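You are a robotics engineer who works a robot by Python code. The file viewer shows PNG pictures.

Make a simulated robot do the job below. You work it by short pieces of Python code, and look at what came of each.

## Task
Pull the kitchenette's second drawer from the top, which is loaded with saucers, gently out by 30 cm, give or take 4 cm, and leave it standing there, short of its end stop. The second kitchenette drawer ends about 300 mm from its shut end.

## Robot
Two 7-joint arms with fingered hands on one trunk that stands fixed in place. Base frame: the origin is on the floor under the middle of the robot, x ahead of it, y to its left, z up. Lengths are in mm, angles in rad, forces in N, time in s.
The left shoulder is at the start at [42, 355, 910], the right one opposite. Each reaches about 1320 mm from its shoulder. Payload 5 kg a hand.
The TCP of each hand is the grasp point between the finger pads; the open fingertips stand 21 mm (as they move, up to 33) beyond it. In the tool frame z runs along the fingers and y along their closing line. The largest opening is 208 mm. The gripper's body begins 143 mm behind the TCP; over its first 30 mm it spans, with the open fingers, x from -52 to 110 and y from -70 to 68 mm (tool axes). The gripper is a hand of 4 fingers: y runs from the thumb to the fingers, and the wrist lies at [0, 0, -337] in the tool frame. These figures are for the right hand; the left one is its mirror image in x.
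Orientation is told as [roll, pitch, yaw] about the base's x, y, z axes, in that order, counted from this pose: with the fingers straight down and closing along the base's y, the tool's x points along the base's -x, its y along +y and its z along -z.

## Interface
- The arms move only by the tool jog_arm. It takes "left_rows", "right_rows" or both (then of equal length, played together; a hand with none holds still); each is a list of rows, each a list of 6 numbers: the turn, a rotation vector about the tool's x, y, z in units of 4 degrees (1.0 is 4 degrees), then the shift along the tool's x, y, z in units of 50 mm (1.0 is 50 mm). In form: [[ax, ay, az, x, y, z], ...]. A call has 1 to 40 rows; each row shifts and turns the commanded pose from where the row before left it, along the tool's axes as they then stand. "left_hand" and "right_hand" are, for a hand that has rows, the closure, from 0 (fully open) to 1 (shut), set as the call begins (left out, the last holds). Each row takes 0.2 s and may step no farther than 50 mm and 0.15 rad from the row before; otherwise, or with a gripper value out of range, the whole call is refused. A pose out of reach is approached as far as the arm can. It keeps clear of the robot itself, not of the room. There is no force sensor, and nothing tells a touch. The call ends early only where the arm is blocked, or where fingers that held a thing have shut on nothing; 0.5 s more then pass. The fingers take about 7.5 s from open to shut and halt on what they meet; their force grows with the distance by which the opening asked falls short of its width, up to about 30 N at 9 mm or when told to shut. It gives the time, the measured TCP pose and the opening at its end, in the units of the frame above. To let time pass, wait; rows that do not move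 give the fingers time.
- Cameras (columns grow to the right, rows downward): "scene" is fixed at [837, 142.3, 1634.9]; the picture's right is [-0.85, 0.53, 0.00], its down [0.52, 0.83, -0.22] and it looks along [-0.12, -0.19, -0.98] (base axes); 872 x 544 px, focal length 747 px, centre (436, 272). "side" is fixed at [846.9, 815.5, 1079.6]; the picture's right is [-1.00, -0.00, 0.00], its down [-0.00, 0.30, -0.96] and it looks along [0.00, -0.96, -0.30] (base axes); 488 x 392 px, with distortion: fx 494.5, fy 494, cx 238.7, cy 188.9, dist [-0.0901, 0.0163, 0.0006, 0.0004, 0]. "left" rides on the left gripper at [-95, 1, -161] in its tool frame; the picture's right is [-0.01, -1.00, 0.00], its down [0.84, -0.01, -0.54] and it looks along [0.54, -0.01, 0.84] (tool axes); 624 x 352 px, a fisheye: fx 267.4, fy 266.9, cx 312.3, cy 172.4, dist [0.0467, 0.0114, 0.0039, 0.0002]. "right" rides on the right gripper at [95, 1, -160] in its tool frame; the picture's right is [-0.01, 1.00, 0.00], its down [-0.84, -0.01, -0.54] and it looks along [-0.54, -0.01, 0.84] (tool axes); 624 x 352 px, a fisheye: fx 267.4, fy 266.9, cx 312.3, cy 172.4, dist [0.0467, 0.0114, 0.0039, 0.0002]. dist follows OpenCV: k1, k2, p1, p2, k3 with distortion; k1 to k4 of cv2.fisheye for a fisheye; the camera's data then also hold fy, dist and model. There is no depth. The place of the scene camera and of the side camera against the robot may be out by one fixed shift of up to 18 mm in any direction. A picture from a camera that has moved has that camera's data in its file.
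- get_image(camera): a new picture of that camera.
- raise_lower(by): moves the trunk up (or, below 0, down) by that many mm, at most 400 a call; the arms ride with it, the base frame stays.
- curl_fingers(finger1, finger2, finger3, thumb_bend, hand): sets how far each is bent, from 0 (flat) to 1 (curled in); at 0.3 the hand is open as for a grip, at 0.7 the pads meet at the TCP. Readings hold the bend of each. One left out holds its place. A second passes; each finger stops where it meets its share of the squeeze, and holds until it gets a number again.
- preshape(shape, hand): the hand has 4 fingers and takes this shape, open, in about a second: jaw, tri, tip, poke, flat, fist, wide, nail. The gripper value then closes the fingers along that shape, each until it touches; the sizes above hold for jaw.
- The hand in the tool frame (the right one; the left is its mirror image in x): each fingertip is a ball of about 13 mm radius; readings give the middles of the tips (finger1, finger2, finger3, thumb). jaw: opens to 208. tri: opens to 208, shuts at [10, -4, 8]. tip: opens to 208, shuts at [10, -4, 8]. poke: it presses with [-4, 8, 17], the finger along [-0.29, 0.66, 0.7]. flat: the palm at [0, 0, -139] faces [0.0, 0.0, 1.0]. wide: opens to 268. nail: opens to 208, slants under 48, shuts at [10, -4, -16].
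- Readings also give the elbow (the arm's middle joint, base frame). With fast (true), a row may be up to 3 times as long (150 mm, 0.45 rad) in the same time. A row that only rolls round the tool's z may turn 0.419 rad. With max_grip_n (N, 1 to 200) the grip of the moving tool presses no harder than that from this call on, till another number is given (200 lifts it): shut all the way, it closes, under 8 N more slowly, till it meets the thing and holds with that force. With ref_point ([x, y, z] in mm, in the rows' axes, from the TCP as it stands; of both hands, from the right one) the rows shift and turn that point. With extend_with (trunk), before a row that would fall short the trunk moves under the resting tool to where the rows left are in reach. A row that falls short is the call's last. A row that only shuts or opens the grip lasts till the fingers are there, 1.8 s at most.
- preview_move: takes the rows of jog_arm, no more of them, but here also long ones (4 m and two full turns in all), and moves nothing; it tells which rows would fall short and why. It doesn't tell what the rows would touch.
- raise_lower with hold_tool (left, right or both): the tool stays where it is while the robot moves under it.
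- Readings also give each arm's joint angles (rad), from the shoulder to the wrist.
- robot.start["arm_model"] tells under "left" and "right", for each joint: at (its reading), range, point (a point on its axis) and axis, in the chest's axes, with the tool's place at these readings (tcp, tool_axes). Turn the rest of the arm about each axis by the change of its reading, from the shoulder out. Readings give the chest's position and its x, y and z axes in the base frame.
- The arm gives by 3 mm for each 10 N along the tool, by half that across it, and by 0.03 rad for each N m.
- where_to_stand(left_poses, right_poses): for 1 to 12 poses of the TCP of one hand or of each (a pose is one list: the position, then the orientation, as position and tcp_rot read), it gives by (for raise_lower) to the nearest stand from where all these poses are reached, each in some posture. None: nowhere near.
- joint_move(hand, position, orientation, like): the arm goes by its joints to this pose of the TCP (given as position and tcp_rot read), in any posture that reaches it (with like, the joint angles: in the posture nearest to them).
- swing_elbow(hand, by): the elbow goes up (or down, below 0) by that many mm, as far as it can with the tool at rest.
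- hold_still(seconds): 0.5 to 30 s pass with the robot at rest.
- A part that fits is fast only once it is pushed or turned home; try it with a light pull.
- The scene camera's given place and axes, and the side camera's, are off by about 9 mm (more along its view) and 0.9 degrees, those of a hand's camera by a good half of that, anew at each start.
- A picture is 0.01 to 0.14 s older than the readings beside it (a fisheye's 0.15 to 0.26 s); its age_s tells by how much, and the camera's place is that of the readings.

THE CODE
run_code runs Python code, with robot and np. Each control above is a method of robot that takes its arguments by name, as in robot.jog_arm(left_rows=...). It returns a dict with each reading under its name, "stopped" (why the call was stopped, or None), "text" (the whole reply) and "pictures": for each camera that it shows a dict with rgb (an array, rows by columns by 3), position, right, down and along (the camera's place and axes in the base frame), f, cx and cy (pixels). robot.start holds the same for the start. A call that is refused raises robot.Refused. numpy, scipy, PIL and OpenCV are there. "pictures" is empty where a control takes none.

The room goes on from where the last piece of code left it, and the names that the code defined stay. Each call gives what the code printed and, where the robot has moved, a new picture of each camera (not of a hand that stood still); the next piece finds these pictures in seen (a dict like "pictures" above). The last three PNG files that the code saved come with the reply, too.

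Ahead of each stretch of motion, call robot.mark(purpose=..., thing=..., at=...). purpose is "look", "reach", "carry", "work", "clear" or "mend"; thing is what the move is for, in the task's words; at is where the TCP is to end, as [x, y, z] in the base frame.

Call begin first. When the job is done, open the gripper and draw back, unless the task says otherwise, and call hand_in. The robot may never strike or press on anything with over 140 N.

Request:
begin()

```text
The code runs in /workdir/runs/start0.
time: 0.0
left_position: [639.0, 217.1, 897.6]
left_tcp_rot: [0.001, 0.0, 0.0]
left_finger_gap: 207.7
left_shape: jaw
left_bend: [0.3, 0.3, 0.3, 0.3]
left_fingertips: [[-28.8, 116.7, 7.4], [29.3, 116.6, 8.2], [28.4, -117.9, 8.7], [-28.9, -117.0, 7.9]]
left_joint angles: [1.892, 0.578, -1.211, 1.726, -1.278, 2.011, -0.321]
left_elbow: [474.0, 603.5, 1022.5]
right_position: [740.4, -240.7, 907.5]
right_tcp_rot: [-0.001, 0.001, -0.001]
right_finger_gap: 207.9
right_shape: jaw
right_bend: [0.3, 0.3, 0.3, 0.3]
right_fingertips: [[30.3, 116.4, 8.8], [-28.8, 116.1, 8.9], [-28.6, -116.0, 9.3], [29.1, -117.1, 7.9]]
right_joint angles: [1.918, 0.522, -1.278, 1.45, -1.377, 2.011, 2.576]
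right_elbow: [483.2, -578.1, 1034.4]
trunk travel left (down, up): [-289.0, 332.0]
chest position: [21.6, 0.4, 911.8]
chest axes: [[0.9961, 0.0, -0.0877], [0.0, 1.0, 0.0], [0.0877, 0.0, 0.9961]]
at 0 s; pictures: scene, right, left, side
```

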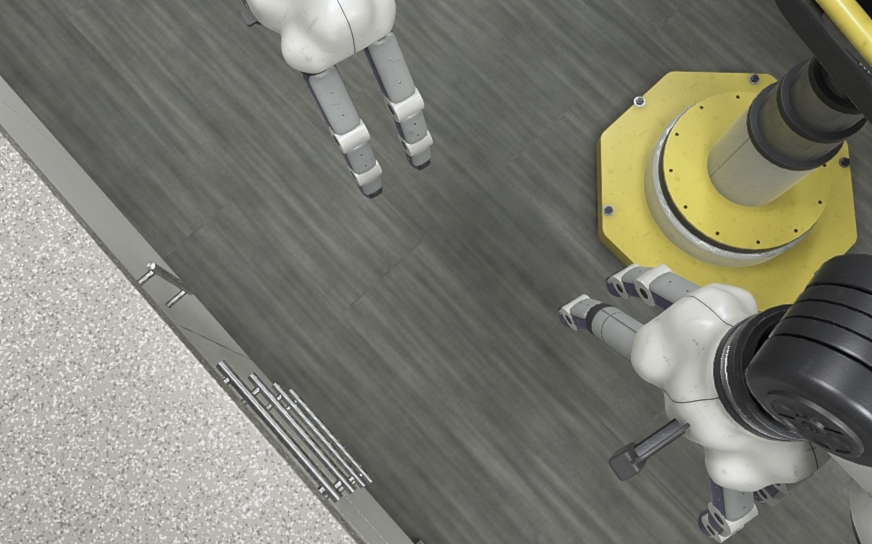

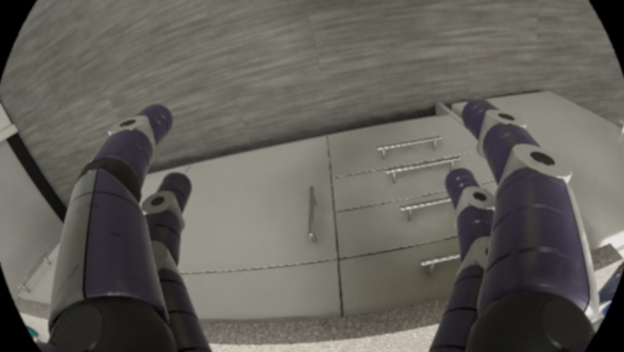

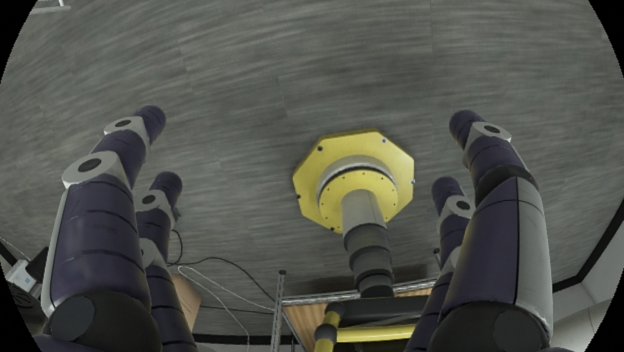

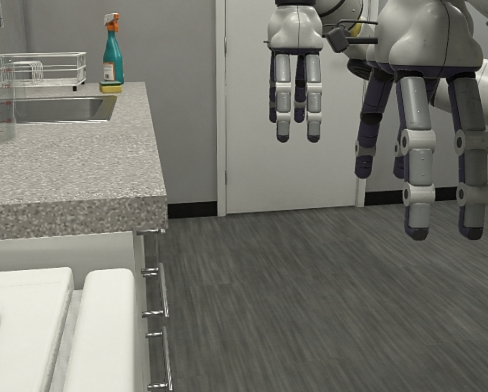

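```python
from PIL import Image
import cv2
S=robot.start
print(S.keys())
for k,p in S['pictures'].items():
    print(k,{a:(b if a!='rgb' else b.shape) for a,b in p.items()})
print(S['arm_model'])
def crop(p,box,s,name):
    im=Image.fromarray(p['rgb']).crop(box)
    im=im.resize((im.width*s,im.height*s),Image.BICUBIC); im.save(name)
P=S['pictures']
crop(P['scene'],(190,340,400,530),5,'a.png')
crop(P['right'],(290,90,530,330),4,'b.png')
crop(P['side'],(100,190,220,392),5,'c.png')
```

```text
dict_keys(['stopped', 'text', 'time', 'left_position', 'left_tcp_rot', 'left_finger_gap', 'left_shape', 'left_bend', 'left_fingertips', 'left_joint angles', 'left_elbow', 'right_position', 'right_tcp_rot', 'right_finger_gap', 'right_shape', 'right_bend', 'right_fingertips', 'right_joint angles', 'right_elbow', 'trunk travel left (down, up)', 'chest position', 'chest axes', 'pictures', 'arm_model'])
scene {'position': array([ 837. ,  142.3, 1634.9]), 'right': array([-0.8479,  0.5301,  0.    ]), 'down': array([ 0.517 ,  0.827 , -0.2209]), 'along': array([-0.1171, -0.1873, -0.9753]), 'f': 747.3, 'cx': 436.0, 'cy': 272.0, 'age_s': 0.095, 'rgb': (544, 872, 3)}
right {'position': array([ 646.2, -238.3, 1067.1]), 'right': array([1.360e-02, 9.999e-01, 2.000e-04]), 'down': array([ 0.8422, -0.0114,  0.539 ]), 'along': array([ 0.5389, -0.0072, -0.8423]), 'f': 267.4, 'cx': 312.3, 'cy': 172.4, 'fy': 266.9, 'dist': array([0.0467, 0.0114, 0.0039, 0.0002]), 'model': 'fisheye', 'age_s': 0.196, 'rgb': (352, 624, 3)}
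left {'position': array([ 734.9,  218.5, 1058.7]), 'right': array([ 1.450e-02, -9.999e-01, -4.000e-04]), 'down': array([-0.8418, -0.0124,  0.5396]), 'along': array([-0.5396, -0.0075, -0.8419]), 'f': 267.4, 'cx': 312.3, 'cy': 172.4, 'fy': 266.9, 'dist': array([0.0467, 0.0114, 0.0039, 0.0002]), 'model': 'fisheye', 'age_s': 0.161, 'rgb': (352, 624, 3)}
side {'position': array([ 846.9,  815.5, 1079.6]), 'right': array([-1.    , -0.0018,  0.    ]), 'down': array([-5.000e-04,  2.960e-01, -9.552e-01]), 'along': array([ 0.0017, -0.9552, -0.296 ]), 'f': 494.5, 'cx': 238.7, 'cy': 188.9, 'fy': 494.0, 'dist': array([-0.0901,  0.0163,  0.0006,  0.0004,  0.    ]), 'model': 'radial', 'age_s': 0.107, 'rgb': (392, 488, 3)}
{'left': {'at': [1.89141, 0.57788, -1.21091, 1.72578, -1.27706, 2.00992, -0.32044], 'range': [[-1.15192, 2.96706], [-0.40143, 2.56563], [-2.56563, 2.56563], [0.03491, 2.51327], [-2.86234, 2.86234], [-2.00713, 2.00713], [-3.00197, 3.00197]], 'point': [[20.0, 268.6, 0.0], [20.0, 355.3, 0.0], [141.6, 438.8, 40.4], [439.1, 604.5, 152.9], [507.6, 490.8, 233.0], [586.6, 216.0, 376.5], [591.4, 216.0, 321.7]], 'axis': [[0.0, -1.0, 0.0], [-0.3151, 0.0, 0.949], [-0.795, -0.5462, -0.264], [0.4775, -0.295, -0.8277], [-0.247, 0.8589, -0.4486], [0.9454, 0.3153, 0.0831], [-0.0876, 0.0, 0.9962]], 'slides': [False, False, False, False, False, False, False], 'tcp': [616.1, 216.0, 40.6], 'tool_axes': [[-0.9962, -0.0002, -0.0876], [-0.0002, 1.0, -0.0001], [0.0876, 0.0, -0.9962]]}, 'right': {'at': [1.91899, 0.52203, -1.27845, 1.45089, -1.37794, 2.00992, 2.57663], 'range': [[-1.15192, 2.96706], [-0.40143, 2.56563], [-2.56563, 2.56563], [0.03491, 2.51327], [-2.86234, 2.86234], [-2.00713, 2.00713], [-3.00197, 3.00197]], 'point': [[20.0, -268.6, 0.0], [20.0, -355.3, 0.0], [144.6, -431.6, 45.2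], [448.3, -578.6, 166.8], [543.9, -485.6, 245.9], [686.4, -241.1, 395.0], [691.2, -241.1, 340.2]], 'axis': [[0.0, -1.0, 0.0], [0.3411, 0.0, -0.94], [0.8148, -0.4987, 0.2957], [-0.4617, -0.2498, 0.8511], [0.4455, 0.7644, 0.4661], [-0.8413, 0.5355, -0.074], [0.0877, 0.0001, -0.9961]], 'slides': [False, False, False, False, False, False, False], 'tcp': [715.9, -241.1, 59.2], 'tool_axes': [[-0.9961, 0.0, -0.0877], [0.0, 1.0, 0.0001], [0.0877, 0.0001, -0.9961]]}}
at 0 s; pictures: a.png, b.png, c.png
```

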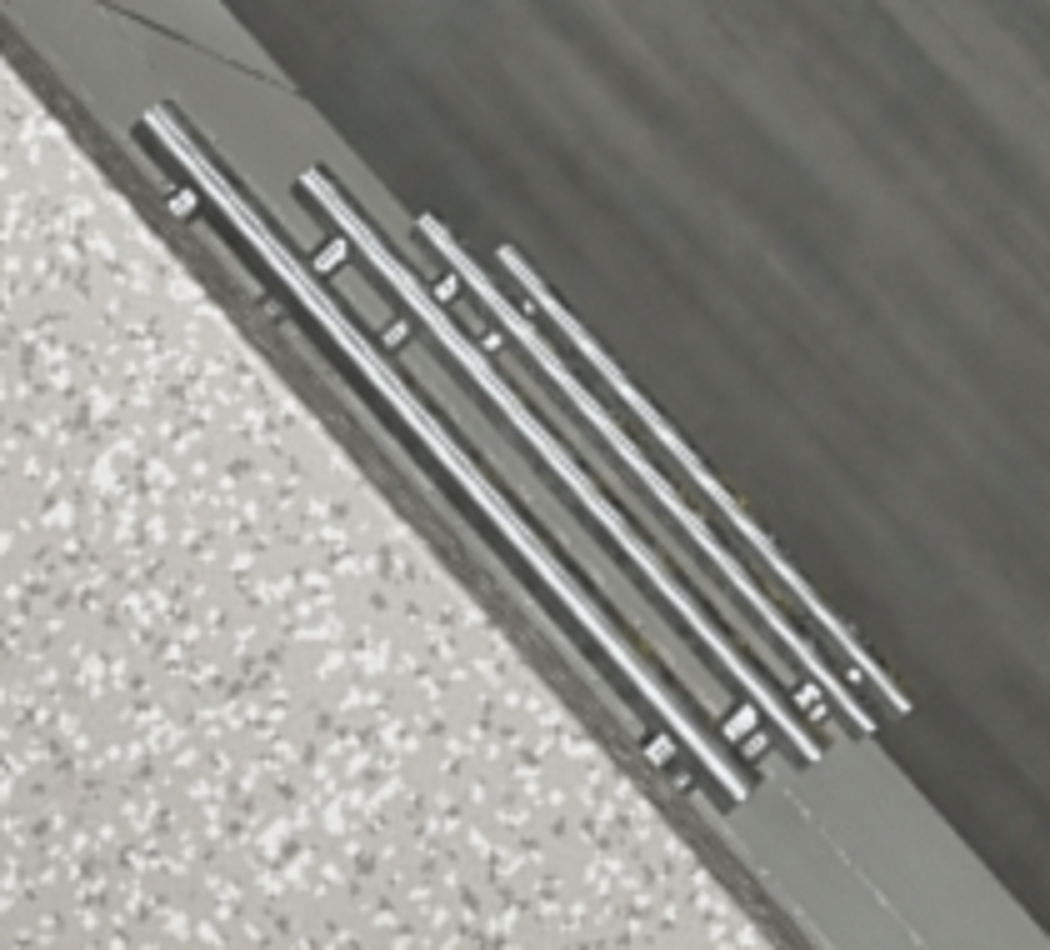

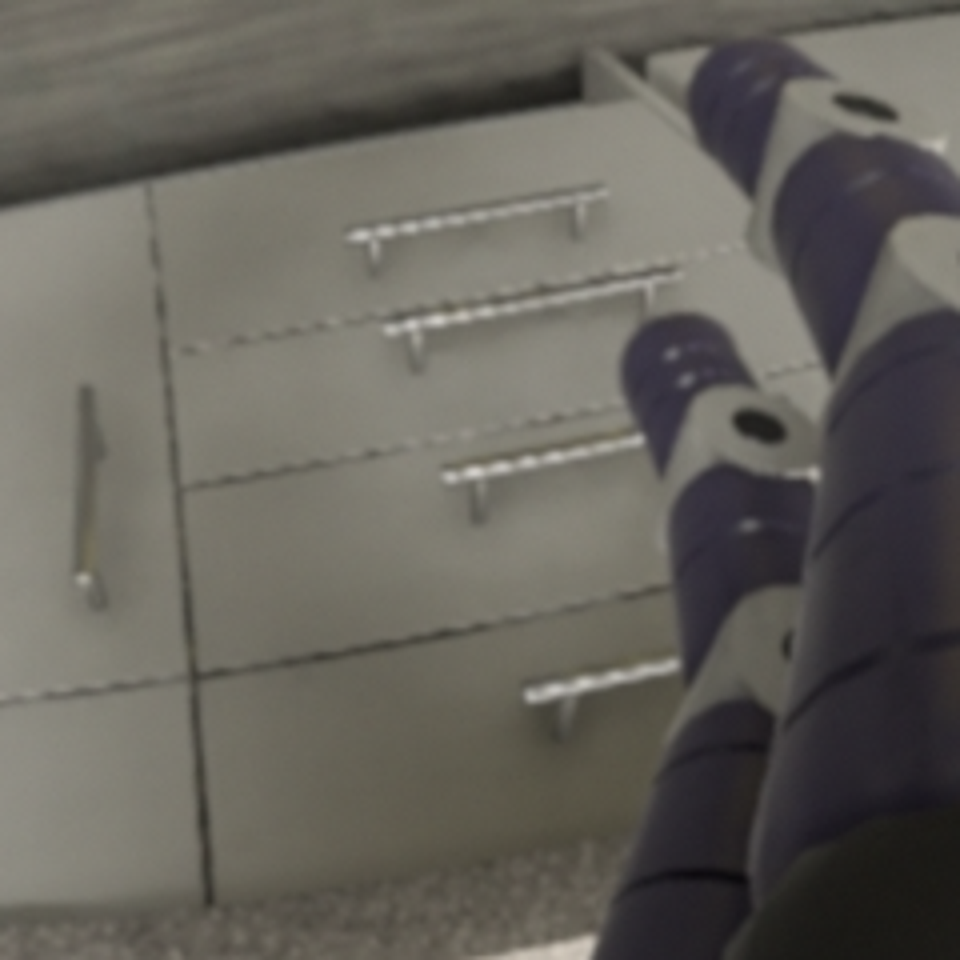

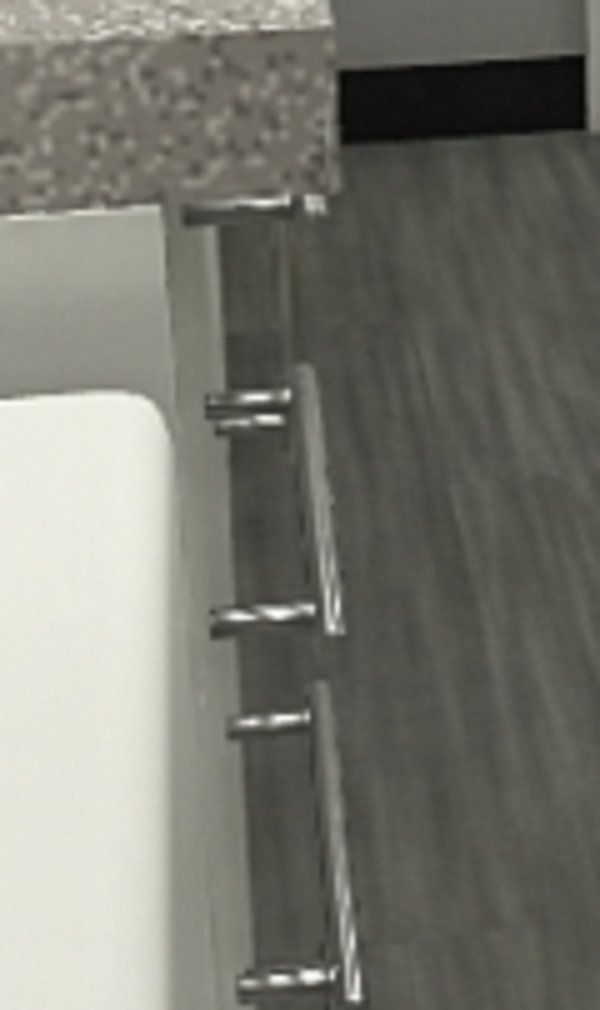

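```python
def ray(p,u,v):
    K=np.array([[p['f'],0,p['cx']],[0,p.get('fy',p['f']),p['cy']],[0,0,1.]])
    pt=np.array([[[u,v]]],float)
    m=p.get('model')
    if m=='fisheye': x,y=cv2.fisheye.undistortPoints(pt,K,np.array(p['dist'],float))[0,0]
    elif m=='radial': x,y=cv2.undistortPoints(pt,K,np.array(p['dist'],float))[0,0]
    else: x,y=(u-p['cx'])/p['f'],(v-p['cy'])/p['f']
    d=x*p['right']+y*p['down']+p['along']
    return np.array(p['position'],float),d/np.linalg.norm(d)
def proj(p,X):
    X=np.atleast_2d(X).astype(float)-p['position']
    C=np.stack([X@p['right'],X@p['down'],X@p['along']],1)
    K=np.array([[p['f'],0,p['cx']],[0,p.get('fy',p['f']),p['cy']],[0,0,1.]])
    m=p.get('model')
    if m=='fisheye': return cv2.fisheye.projectPoints(C[:,None,:],np.zeros(3),np.zeros(3),K,np.array(p['dist'],float))[0][:,0]
    return cv2.projectPoints(C,np.zeros(3),np.zeros(3),K,np.array(p.get('dist',np.zeros(5)),float))[0][:,0]
def tri(rs):
    A=np.zeros((3,3));b=np.zeros(3)
    for o,d in rs:
        M=np.eye(3)-np.outer(d,d);A+=M;b+=M@o
    X=np.linalg.solve(A,b)
    return X.round(1),[round(float(np.linalg.norm(np.cross(X-o,d))),1) for o,d in rs]
sc=lambda u,v:ray(P['scene'],190+u/5-.5,340+v/5-.5)
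ri=lambda u,v:ray(P['right'],290+u/4-.5,90+v/4-.5)
si=lambda u,v:ray(P['side'],100+u/5-.5,190+v/5-.5)
print('H1 far',tri([sc(153,115),ri(527,697)]))
print('H1 near',tri([sc(740,800),si(316,205)]))
print('H2 far',tri([sc(310,175),ri(444,478)]),tri([sc(310,175),si(303,372)]),tri([sc(310,175),ri(444,478),si(303,372)]))
print('H2 near',tri([sc(818,757),si(335,628)]))
print('H3 far',tri([sc(425,217),ri(386,331)]),tri([sc(425,217),si(320,686)]))
print('H3 near',tri([sc(870,730),ri(682,272)]),tri([sc(870,730),si(352,995)]))
print('H4 far',tri([sc(503,249),ri(347,238)]))
print('H4 near',tri([sc(905,710),ri(607,190)]))
crop(P['side'],(0,0,488,392),3,'c.png')
crop(P['right'],(0,0,624,352),2,'b.png')
```

```text
H1 far (array([996.8, -59.2, 803.3]), [2.6, 2.6])
H1 near (array([959.2, 138.1, 805.1]), [1.2, 1.2])
H2 far (array([997.4, -58.7, 658.9]), [3.0, 3.0]) (array([998.7, -56.8, 655.9]), [2.8, 2.8]) (array([999.8, -58.2, 655.9]), [4.0, 2.6, 2.0])
H2 near (array([959.2, 138.9, 662.3]), [2.2, 2.2])
H3 far (array([997.1, -58. , 518.5]), [2.6, 2.6]) (array([998.9, -56.6, 514.3]), [3.1, 3.1])
H3 near (array([958.7, 139.6, 515.1]), [0.0, 0.0]) (array([960.4, 139.9, 521.7]), [2.4, 2.4])
H4 far (array([998. , -57.2, 393. ]), [2.2, 2.2])
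H4 near (array([959.6, 140. , 390.3]), [0.0, 0.0])
at 0 s; pictures: c.png, b.png
```

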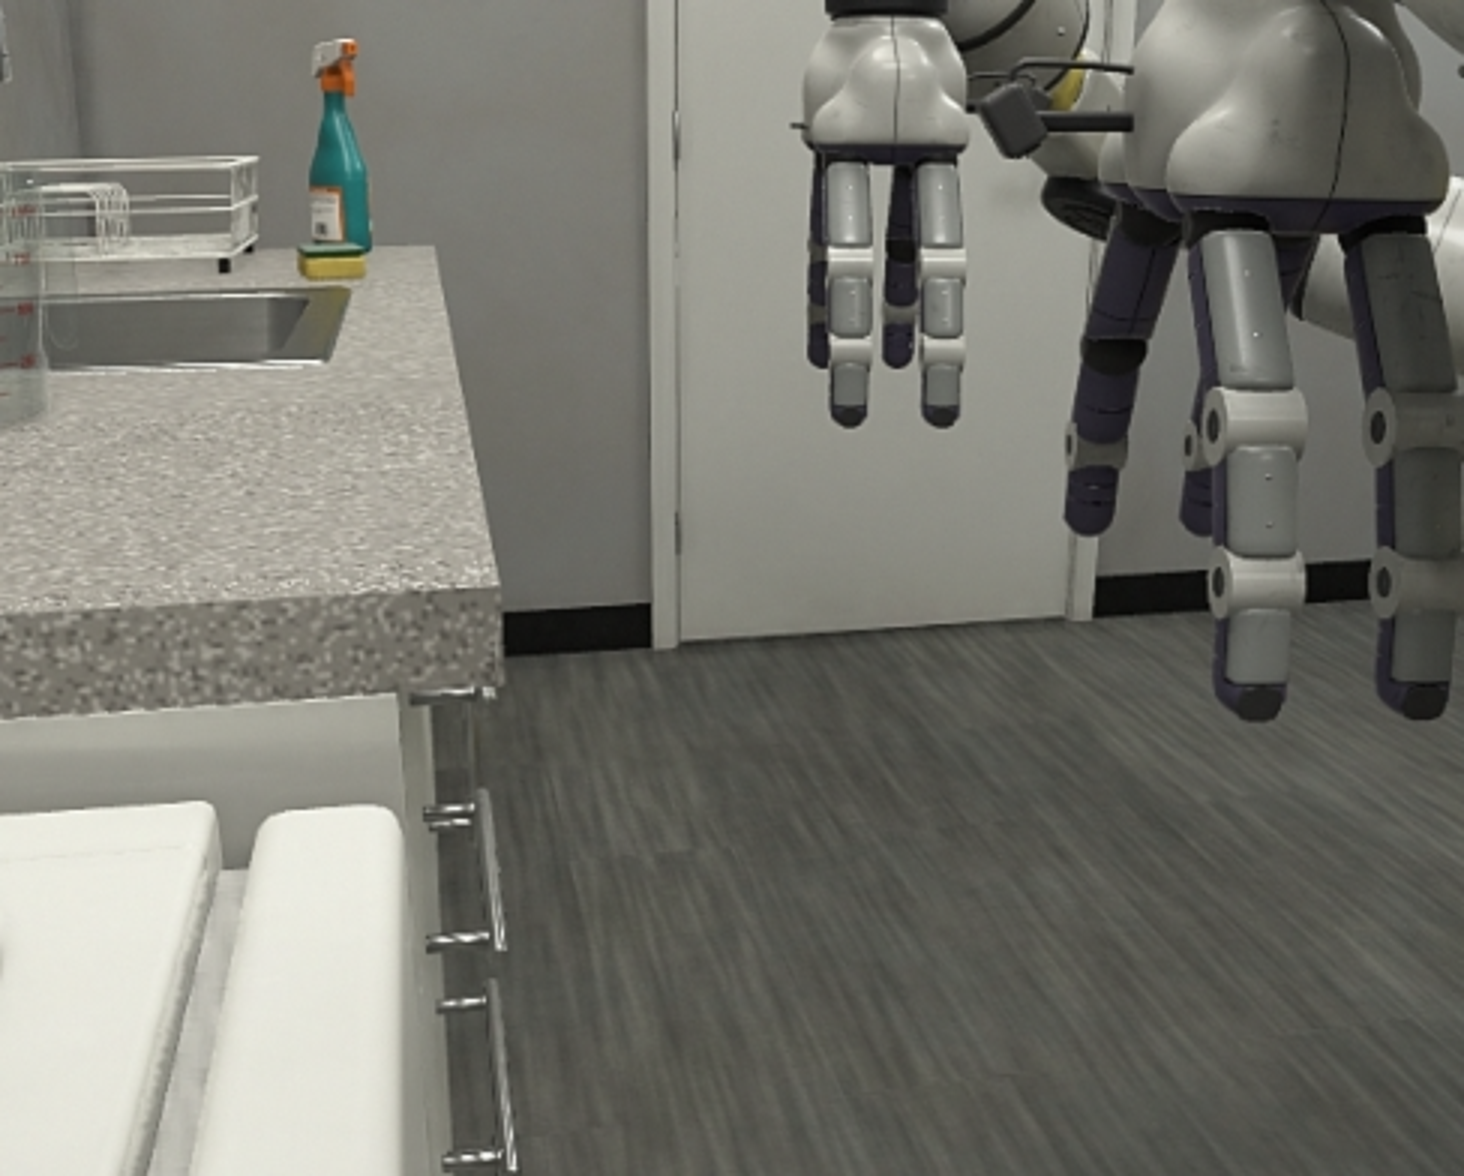

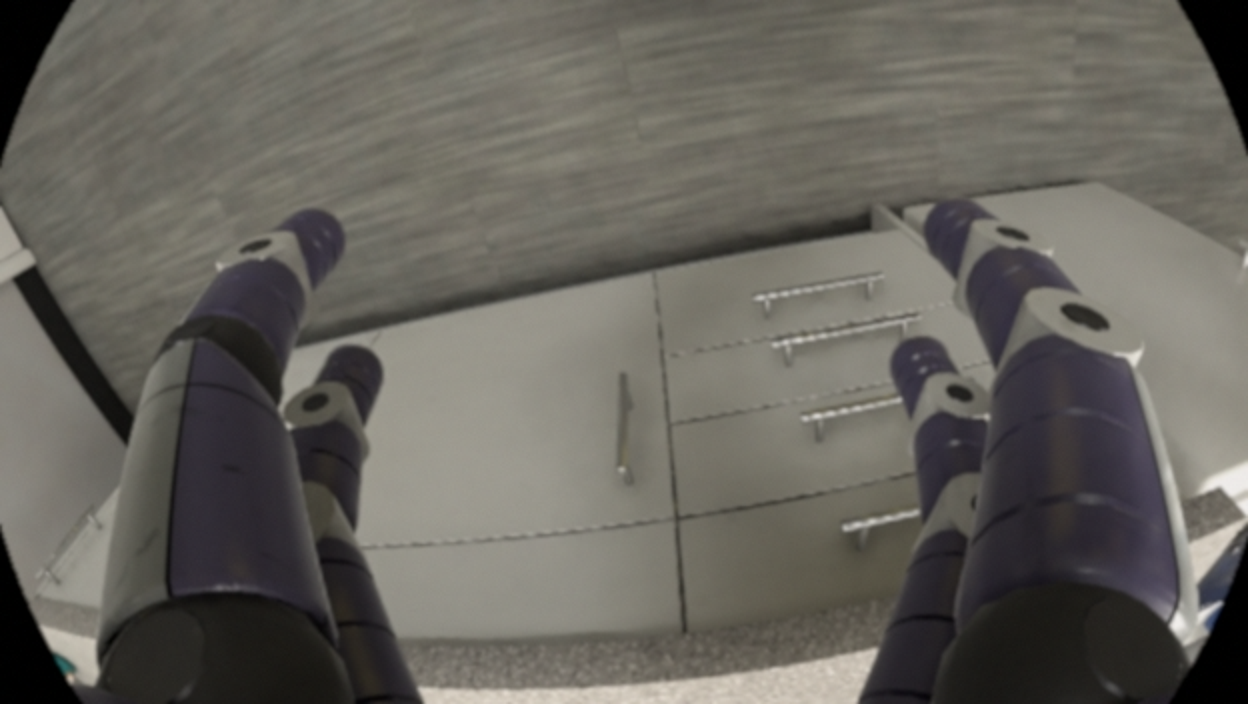

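```python
from scipy.spatial.transform import Rotation as Rot, Slerp
R0=np.diag([-1.,1,-1])
def Rof(rpy): return Rot.from_euler('xyz',rpy).as_matrix()@R0
def rpyof(R): return Rot.from_matrix(R@R0.T).as_euler('xyz')
def rows_from(p,R,poses):
    rows=[]
    for q,Q in poses:
        rv=Rot.from_matrix(R.T@Q).as_rotvec()
        rows.append([float(a) for a in list(np.degrees(rv)/4)+list(R.T@(q-p)/50)])
        p,R=q,Q
    return rows
H=np.array([978.7,40.5,659.]); yaw=np.radians(11.1)
n=np.array([np.cos(yaw),np.sin(yaw),0]); up=np.array([0,0,1.]); t=np.cross(up,n)
def Rg(sign,pitch=0):
    z=n*np.cos(pitch)-up*np.sin(pitch); y=sign*(up*np.cos(pitch)+n*np.sin(pitch))
    return np.stack([np.cross(y,z),y,z],1)
def reach_path(p0,Ra,p1,Rb,N=26,lead=90):
    sl=Slerp([0,1],Rot.from_matrix([Ra,Rb])); c=p1-Rb[:,2]*lead; out=[]
    for i in range(1,N+1):
        u=i/N; s=u*u*(3-2*u)
        out.append(((1-s)**2*p0+2*s*(1-s)*c+s*s*p1, sl(s).as_matrix()))
    return out
for hand in ['right','left']:
  for sign in [1,-1]:
    for pitch in [0]:
        p0=np.array(S[hand+'_position']);Ra=Rof(S[hand+'_tcp_rot']);Rb=Rg(sign,np.radians(pitch))
        poses=reach_path(p0,Ra,H-n*90,Rb)+[(H,Rb),(H-n*140,Rb),(H-n*276,Rb),(H-n*370,Rb)]
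        try:
            r=robot.preview_move(**{hand+'_rows':rows_from(p0,Ra,poses)})
            print(hand,sign,pitch,np.degrees(Rot.from_matrix(Ra.T@Rb).magnitude()).round(),r['text'])
        except robot.Refused as e: print(hand,sign,'refused',e)
```

```text
right 1 0 114.0 right hand would fall short: row 16, 17, 18, 19, 20, 21, 22, 23, 24, 25, 26, 27, 28, 29, 30 (row 16: joint 5, 7 at its end (1 is at the shoulder); short by 9.0 mm and 0.07 rad; another posture of the arm reaches the last pose; with extend_with the robot looks for a place from which the rows are in reach)
right fingertips at the last pose, as now bent (base frame): [[619.0, -1.0, 775.0], [630.0, -58.0, 775.0], [631.0, -58.0, 543.0], [618.0, -1.0, 542.0]]
right -1 0 127.0 right hand would fall short: row 23, 24, 25, 26, 27, 28, 29, 30 (row 23: joint 3, 5 at its end (1 is at the shoulder); short by 3.0 mm and 0.035 rad; another posture of the arm reaches the last pose; with extend_with the robot looks for a place from which the rows are in reach)
right fingertips at the last pose, as now bent (base frame): [[630.0, -57.0, 544.0], [619.0, 0.0, 544.0], [619.0, -1.0, 776.0], [629.0, -58.0, 777.0]]
left 1 0 114.0 left hand would fall short: row 29, 30 (row 29: the arm would meet the robot's body; short by 19.0 mm and 0.0 rad; another posture of the arm reaches the last pose; with extend_with the robot looks for a place from which the rows are in reach)
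left fingertips at the last pose, as now bent (base frame): [[630.0, -59.0, 776.0], [619.0, -2.0, 776.0], [619.0, -2.0, 542.0], [630.0, -59.0, 542.0]]
left -1 0 127.0 left hand would fall short: row 29, 30 (row 29: the arm would meet the robot's body; short by 19.0 mm and 0.0 rad; another posture of the arm reaches the last pose; with extend_with the robot looks for a place from which the rows are in reach)
left fingertips at the last pose, as now bent (base frame): [[619.0, -2.0, 543.0], [630.0, -59.0, 543.0], [630.0, -59.0, 777.0], [619.0, -2.0, 777.0]]
at 0 s; pictures: scene, side
```

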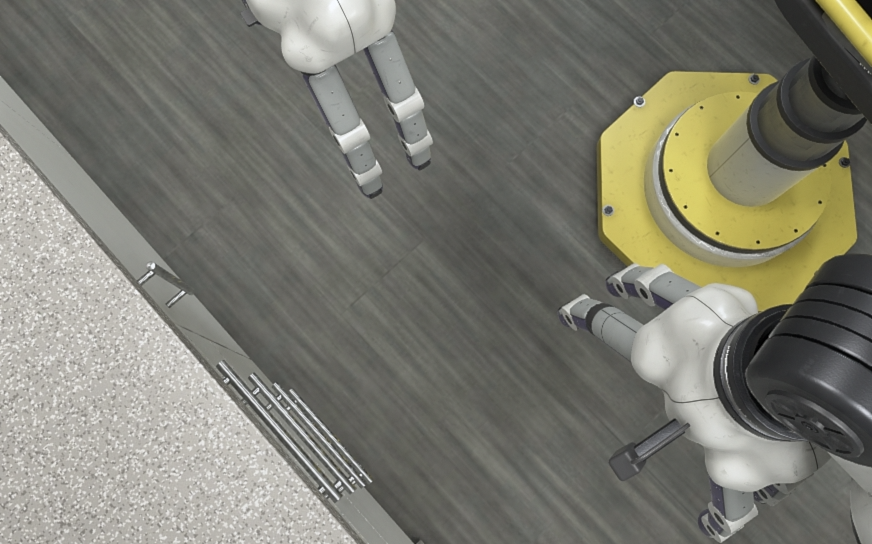

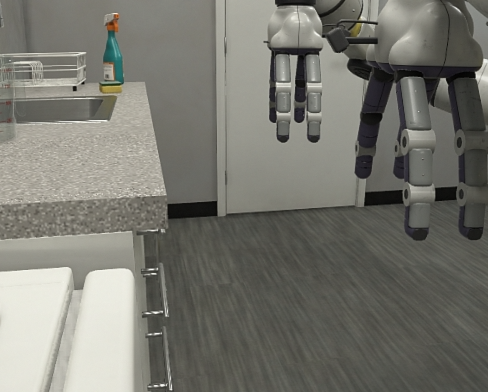

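```python
for hand in ['right','left']:
  for sign in [1,-1]:
    for pitch in [10,20,30]:
        p0=np.array(S[hand+'_position']);Ra=Rof(S[hand+'_tcp_rot']);Rb=Rg(sign,np.radians(pitch))
        poses=reach_path(p0,Ra,H-Rb[:,2]*90,Rb)+[(H,Rb),(H-n*140,Rb),(H-n*220,Rb),(H-n*280,Rb),(H-n*280-Rb[:,2]*45,Rb),(H-n*280-Rb[:,2]*90,Rb)]
        try:
            r=robot.preview_move(**{hand+'_rows':rows_from(p0,Ra,poses)})
            print(hand,sign,pitch,np.degrees(Rot.from_matrix(Ra.T@Rb).magnitude()).round(),r['text'].split('\n')[0])
        except robot.Refused as e: print(hand,sign,'refused',e)
print(r.keys())
```

```text
right 1 10 107.0 right hand would fall short: row 12, 13, 14, 15, 16, 17, 18, 19, 20, 21, 22, 23, 24, 25, 26, 27, 28, 29, 30, 31, 32 (row 12: joint 3, 7 at its end (1 is at the shoulder); short by 19.0 mm and 0.087 rad; another posture of the arm reaches the last pose; with extend_with the robot looks for a place from which the rows are in reach)
right 1 20 102.0 right hand would fall short: row 13, 14, 15, 16, 17, 18, 19, 20, 21, 22, 23, 24, 25, 26, 27, 28, 29, 30, 31, 32 (row 13: joint 3, 7 at its end (1 is at the shoulder); short by 22.0 mm and 0.122 rad; another posture of the arm reaches the last pose; with extend_with the robot looks for a place from which the rows are in reach)
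right 1 30 96.0 right hand would fall short: row 13, 14, 15, 16, 17, 18, 19, 20, 21, 22, 23, 24, 25, 26, 27, 28, 29, 30, 31, 32 (row 13: joint 3, 7 at its end (1 is at the shoulder); short by 9.0 mm and 0.052 rad; another posture of the arm reaches the last pose; with extend_with the robot looks for a place from which the rows are in reach)
right -1 10 122.0 every row is in reach
right -1 20 117.0 every row is in reach
right -1 30 113.0 every row is in reach
left 1 10 107.0 left hand would fall short: row 32 (row 32: the arm would meet the robot's body; short by 38.0 mm and 0.0 rad; another posture of the arm reaches the last pose; with extend_with the robot looks for a place from which the rows are in reach)
left 1 20 101.0 every row is in reach
left 1 30 96.0 every row is in reach
left -1 10 122.0 left hand would fall short: row 32 (row 32: the arm would meet the robot's body; short by 38.0 mm and 0.0 rad; another posture of the arm reaches the last pose; with extend_with the robot looks for a place from which the rows are in reach)
left -1 20 117.0 every row is in reach
left -1 30 113.0 every row is in reach
dict_keys(['stopped', 'text', 'every row is in reach', 'left fingertips at the last pose, as now bent (base frame)', 'pictures'])
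at 0 s; pictures: scene, side
```

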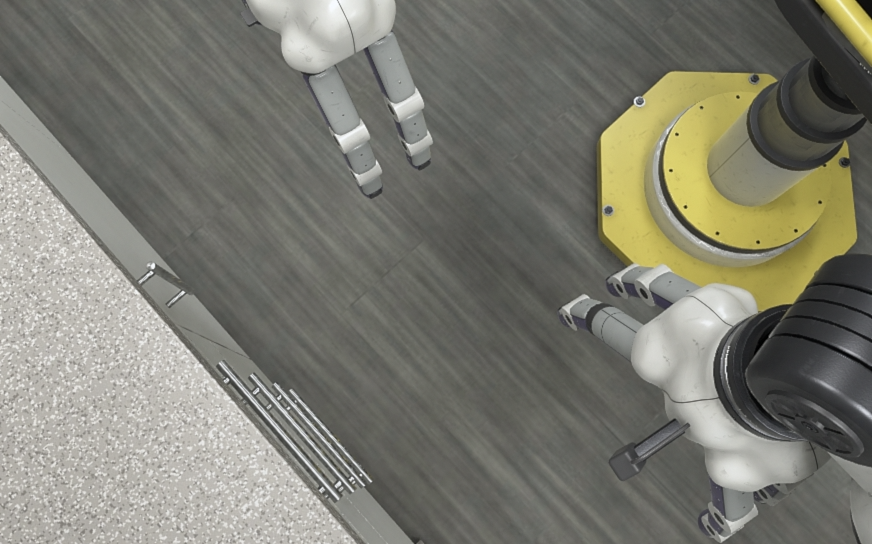

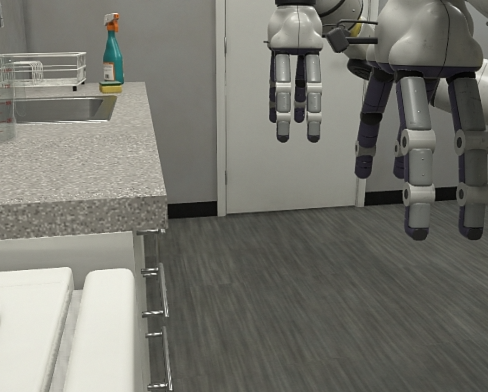

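```python
Rb=Rg(1,np.radians(20))
p0=np.array(S['left_position']);Ra=Rof(S['left_tcp_rot'])
pre=H-Rb[:,2]*90
poses=reach_path(p0,Ra,pre,Rb,N=26)
corners=np.array([[x,y,z] for x in(-110,56) for y in(-130,130) for z in(-221,21)])
print('nearest to bar plane (fully open box)',max(((q+corners@Q.T-H)@n).max() for q,Q in poses))
rows=rows_from(p0,Ra,poses)
robot.mark(purpose='reach',thing="handle of the kitchenette's second drawer from the top",at=[float(a) for a in pre])
r=robot.jog_arm(left_rows=rows,left_hand=0.72)
print(r['text'])
```

```text
nearest to bar plane (fully open box) -10.986321910600857
time: 5.6
left_position: [897.9, 22.5, 690.5]
left_tcp_rot: [1.22, 0.0, -1.375]
left_finger_gap: 59.7
left_shape: jaw
left_bend: [0.59, 0.59, 0.59, 0.58]
left_fingertips: [[-28.9, 41.6, 6.8], [28.1, 42.2, 8.3], [28.9, -42.0, 7.7], [-28.2, -41.4, 8.0]]
left_joint angles: [2.039, 0.031, -2.199, 1.768, -2.457, 1.461, -0.929]
left_elbow: [522.6, 341.5, 1080.3]
right_position: [740.5, -240.8, 907.3]
right_tcp_rot: [-0.001, 0.001, -0.001]
right_finger_gap: 207.9
right_shape: jaw
right_bend: [0.3, 0.3, 0.3, 0.3]
right_fingertips: [[30.3, 116.4, 8.8], [-28.8, 116.1, 8.9], [-28.6, -116.0, 9.3], [29.1, -117.1, 7.9]]
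right_joint angles: [1.92, 0.522, -1.278, 1.45, -1.377, 2.011, 2.576]
right_elbow: [483.2, -578.1, 1034.4]
left joints allow a turn about the tool's z of: [1.396, -4.363]
trunk travel left (down, up): [-289.0, 332.0]
chest position: [21.8, 0.4, 911.4]
chest axes: [[0.9961, 0.0, -0.0882], [0.0, 1.0, 0.0], [0.0882, 0.0, 0.9961]]
at 6 s; pictures: scene, left, side
```

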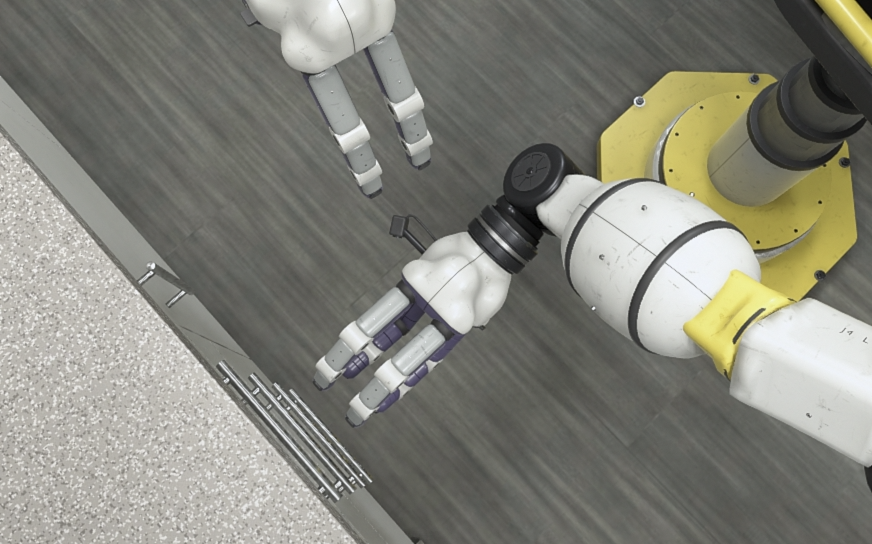

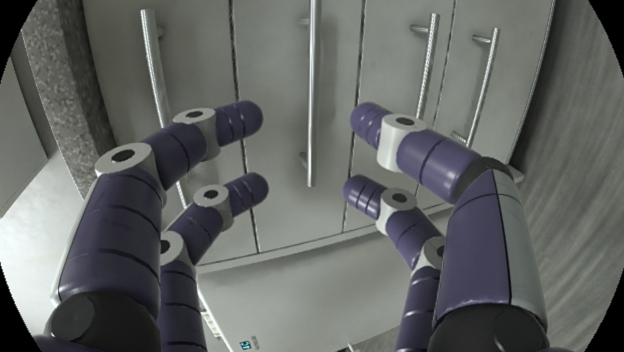

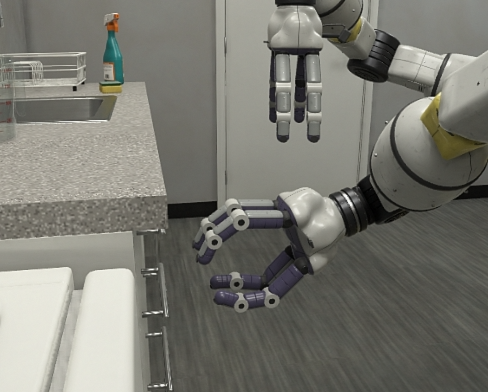

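```python
Q=dict(seen); r1=r
pL=np.array(r['left_position']);RL=Rof(r['left_tcp_rot'])
tips=pL+np.array(r['left_fingertips'])@RL.T
ends=np.array([[*(H+t*s*100.4)[:2],z] for z in(804,659,517,391) for s in(-1,1)])
def over(p,box,s,pts,name):
    im=np.array(Image.fromarray(p['rgb']).crop(box).resize(((box[2]-box[0])*s,(box[3]-box[1])*s),Image.BICUBIC))
    for u,v in proj(p,pts):
        cv2.circle(im,(int(round((u+.5-box[0])*s)),int(round((v+.5-box[1])*s))),3,(255,0,0),-1)
    Image.fromarray(im).save(name)
pts=np.vstack([tips,ends])
over(Q['scene'],(200,330,420,520),5,pts,'a.png')
over(Q['left'],(120,0,540,270),3,pts,'b.png')
over(Q['side'],(120,210,270,392),6,pts,'c.png')
print(tips,pre)
```

```text
[[923.80880645  -1.8242634  727.22974215]
 [914.30356899  54.40080358 727.27773314]
 [885.21312422  49.4466658  648.41175479]
 [896.80039299  -6.46740457 648.87212068]] [895.70978723  24.21796758 689.7818129 ]
at 6 s; pictures: a.png, b.png, c.png
```

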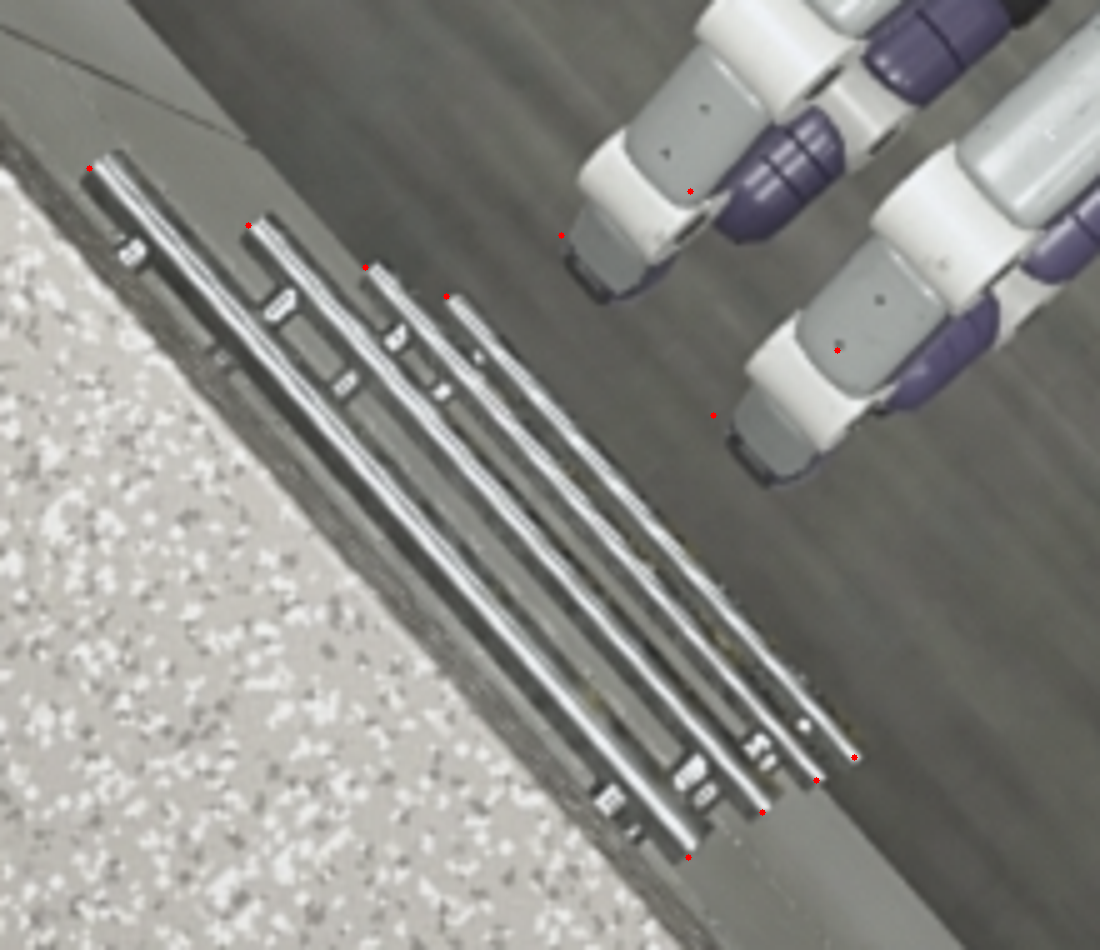

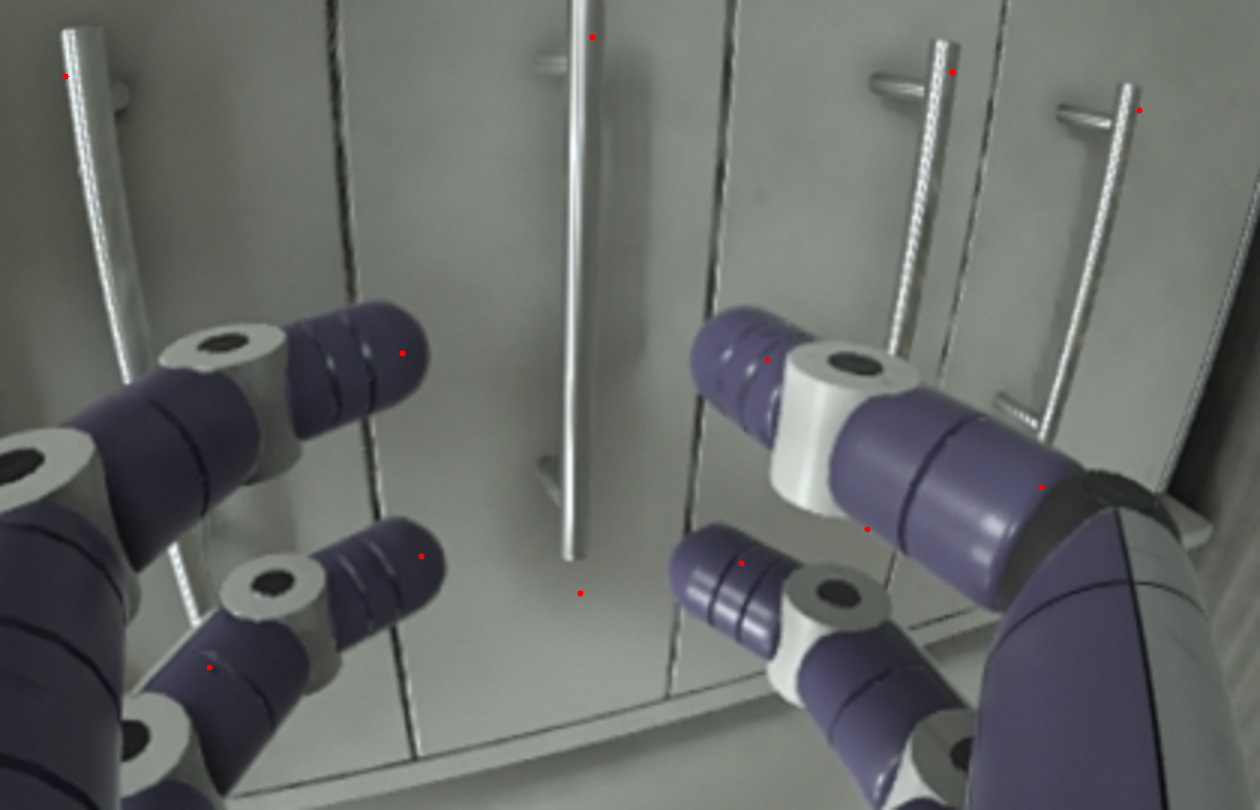

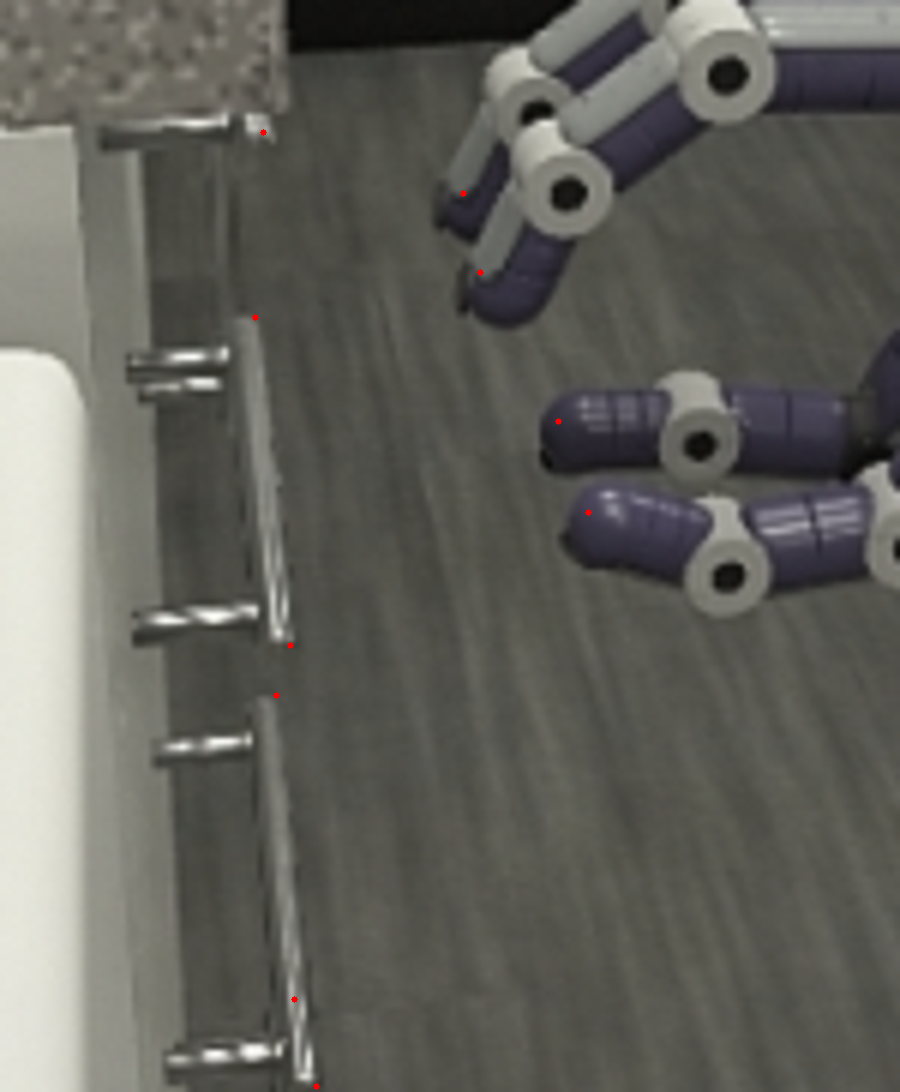

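```python
from scipy.optimize import least_squares
def px(box,s,u,v): return (box[0]+u/s-.5,box[1]+v/s-.5)
A=lambda u,v:px((190,340),5,u,v); B=lambda u,v:px((290,90),4,u,v)
A2=lambda u,v:px((200,330),5,u,v); L2=lambda u,v:px((120,0),3,u,v); C2=lambda u,v:px((120,210),6,u,v)
C3=lambda u,v:px((0,0),3,u,v); B2=lambda u,v:px((0,0),2,u,v)
tipsR=np.array(S['right_position'])+np.array(S['right_fingertips'])@Rof(S['right_tcp_rot']).T
tipsL0=np.array(S['left_position'])+np.array(S['left_fingertips'])@Rof(S['left_tcp_rot']).T
cams={'scene':P['scene'],'side':P['side'],'right':P['right'],'left':Q['left']}
obs=[('scene',('e',0,-1),A(153,115)),('scene',('e',0,1),A(740,800)),('scene',('e',1,-1),A(310,175)),('scene',('e',1,1),A(818,757)),
('scene',('e',2,-1),A(425,217)),('scene',('e',2,1),A(870,730)),('scene',('e',3,-1),A(503,249)),('scene',('e',3,1),A(905,710)),
('right',('e',0,-1),B(527,697)),('right',('e',1,-1),B(444,478)),('right',('e',2,-1),B(386,331)),('right',('e',2,1),B(682,272)),('right',('e',3,-1),B(347,238)),('right',('e',3,1),B(607,190)),
('side',('e',0,1),C2(255,132)),('side',('e',1,-1),C2(243,328)),('side',('e',1,1),C2(277,648)),('side',('e',2,-1),C2(263,706)),('side',('e',2,1),C2(301,1088)),
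('side',('p',1,1),C2(135,627)),('side',('p',1,-1),C2(128,366)),('side',('p',2,-1),C2(155,751)),('side',('p',2,1),C2(167,1061)),('side',('p',0,1),C2(102,135)),
('left',('e',0,-1),L2(83,31)),('left',('e',1,1),L2(574,556)),('left',('e',2,-1),L2(946,42)),('left',('e',3,-1),L2(1129,85)),
('left',('p',1,-1),L2(543,65)),('left',('p',1,1),L2(547,466)),('left',('p',2,-1),L2(877,83)),('left',('p',3,-1),L2(1062,113)),('left',('p',3,1),L2(1000,402)),('left',('p',0,-1),L2(116,97)),
('scene',tips[0],A2(617,256)),('scene',tips[1],A2(778,440)),
('side',tips[0],C2(478,203)),('side',tips[1],C2(507,285)),('side',tips[2],C2(606,527)),('side',tips[3],C2(580,432)),
('left',tips[0],L2(379,353)),('left',tips[1],L2(400,562)),('left',tips[2],L2(716,570)),('left',tips[3],L2(744,358)),
]
for c in ['scene','side','right']:
    print(c,'R',proj(cams[c],tipsR).round(1).tolist(),'L0',proj(cams[c],tipsL0).round(1).tolist())
obs+=[('side',tipsR[0],C3(941,408)),('side',tipsR[1],C3(849,408)),('side',tipsL0[0],C3(1250,686)),('side',tipsL0[1],C3(1413,685)),
('right',tipsR[0],B2(957,233)),('right',tipsR[1],B2(920,365)),('right',tipsR[2],B2(353,374)),('right',tipsR[3],B2(313,241)),
('scene',tipsR[0],(419,157)),('scene',tipsR[1],(370,185))]
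names=list(cams)
def adj(p,e):
    M=Rot.from_rotvec(e[3:]).as_matrix(); q=dict(p)
    q['position']=p['position']+e[:3]
    for k in('right','down','along'): q[k]=M@p[k]
    return q
def pt(x,k):
    if not isinstance(k,tuple): return k
    nn=np.array([np.cos(x[2]),np.sin(x[2]),0]);tt=np.cross(up,nn);c=np.array([x[0],x[1],x[6+k[1]]])
    return c+tt*k[2]*x[3] if k[0]=='e' else c+tt*k[2]*x[4]+nn*x[5]
def res(x):
    cs={c:adj(cams[c],x[10+6*i:16+6*i]) for i,c in enumerate(names)}
    o=[(proj(cs[c],pt(x,k))[0]-uv)/(0.8 if isinstance(k,tuple) else 1.2) for c,k,uv in obs]
    pri=[x[10+6*i:16+6*i]/(np.array([10,10,10,.012,.012,.012])*(1 if i<2 else .45)) for i in range(4)]
    return np.concatenate(o+pri)
x0=np.r_[H[:2],yaw,100,80,37,804,659,517,391,np.zeros(24)]
f=least_squares(res,x0,x_scale='jac'); x=f.x
sd=np.sqrt(np.diag(np.linalg.inv(f.jac.T@f.jac)))
print(x[:10].round(2),np.degrees(x[2]),sd[:10].round(3)); print(x[10:].reshape(4,6).round(3)); print(np.abs(f.fun).max(),np.sqrt((f.fun**2).mean()))
CS={c:adj(cams[c],x[10+6*i:16+6*i]) for i,c in enumerate(names)}
```

```text
scene R [[403.7, 154.2], [355.0, 182.4], [247.5, 12.0], [292.6, -14.3]] L0 [[693.8, 519.7], [742.3, 485.9], [601.8, 283.9], [555.8, 313.9]]
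side R [[310.4, 134.4], [279.8, 134.4], [272.4, 115.9], [296.6, 115.3]] L0 [[409.4, 225.2], [462.7, 225.7], [396.0, 169.3], [358.7, 168.9]]
right R [[468.3, 120.6], [449.5, 186.0], [174.5, 188.5], [152.7, 126.6]] L0 [[704.4, 115.2], [720.3, 77.6], [652.9, 41.3], [636.2, 94.8]]
[9.8772e+02 2.8890e+01 2.0000e-01 9.9680e+01 7.9990e+01 3.7680e+01
 7.9644e+02 6.5372e+02 5.1027e+02 3.8703e+02] 11.353129315049122 [0.752 0.681 0.004 0.395 0.504 0.691 0.749 0.755 1.224 2.195]
[[ 9.959e+00 -7.686e+00 -4.296e+00 -5.000e-03  0.000e+00  7.000e-03]
 [ 6.061e+00 -4.714e+00 -3.076e+00 -5.000e-03  4.000e-03  1.000e-03]
 [ 5.582e+00 -3.301e+00 -3.491e+00 -8.000e-03 -0.000e+00 -7.000e-03]
 [-2.724e+00 -9.110e-01 -5.670e+00 -1.000e-03 -7.000e-03 -2.000e-03]]
3.456073191292859 0.683024579852183
at 6 s; pictures: none, as the robot has not moved
```

```python
H=np.array([x[0],x[1],x[7]]); yaw=x[2]; n=np.array([np.cos(yaw),np.sin(yaw),0]); t=np.cross(up,n)
Rb=Rg(1,np.radians(15)); G=H+Rb[:,2]*2.5
poses=reach_path(pL,RL,G,Rb,N=10,lead=45)
chk=robot.preview_move(left_rows=rows_from(pL,RL,poses+[(G-n*140,Rb),(G-n*280,Rb),(G-n*280-Rb[:,2]*45,Rb),(G-n*370+up*50,Rg(1,np.radians(28)))]))
print(chk['text'])
if chk['text'].startswith('every row'):
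    robot.mark(purpose='reach',thing="handle of the kitchenette's second drawer from the top",at=[float(a) for a in G])
    r=robot.jog_arm(left_rows=rows_from(pL,RL,poses),left_hand=0.86)
    print(G,r['text'])
    Q={c:robot.get_image(camera=c)['pictures'][c] for c in('scene','side','left')}
    crop(Q['scene'],(200,330,420,520),4,'a.png');crop(Q['left'],(120,0,540,300),3,'b.png');crop(Q['side'],(120,220,270,370),6,'c.png')
```

```text
every row is in reach
left fingertips at the last pose, as now bent (base frame): [[657.0, -66.0, 736.0], [646.0, -9.0, 736.0], [608.0, -16.0, 662.0], [619.0, -73.0, 662.0]]
[990.08534223  29.36798143 653.073993  ] time: 8.1
left_position: [989.1, 29.6, 652.6]
left_tcp_rot: [1.31, -0.003, -1.372]
left_finger_gap: 29.7
left_shape: jaw
left_bend: [0.65, 0.65, 0.65, 0.64]
left_fingertips: [[-29.0, 27.0, 7.4], [28.8, 27.1, 7.5], [29.5, -26.8, 7.9], [-29.6, -26.9, 8.5]]
left_joint angles: [1.93, -0.014, -2.285, 1.532, -2.59, 1.36, -0.922]
left_elbow: [535.8, 319.5, 1022.4]
right_position: [740.4, -240.6, 907.5]
right_tcp_rot: [-0.001, 0.001, -0.001]
right_finger_gap: 207.9
right_shape: jaw
right_bend: [0.3, 0.3, 0.3, 0.3]
right_fingertips: [[30.3, 116.4, 8.8], [-28.8, 116.1, 8.9], [-28.6, -116.0, 9.3], [29.1, -117.1, 7.9]]
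right_joint angles: [1.92, 0.522, -1.278, 1.45, -1.377, 2.011, 2.576]
right_elbow: [481.7, -578.3, 1037.7]
left joints allow a turn about the tool's z of: [2.269, -4.189]
trunk travel left (down, up): [-289.0, 332.0]
chest position: [21.7, 0.4, 911.5]
chest axes: [[0.9961, 0.0, -0.088], [0.0, 1.0, 0.0], [0.088, 0.0, 0.9961]]
at 8 s; pictures: scene, left, side, a.png, b.png, c.png
```

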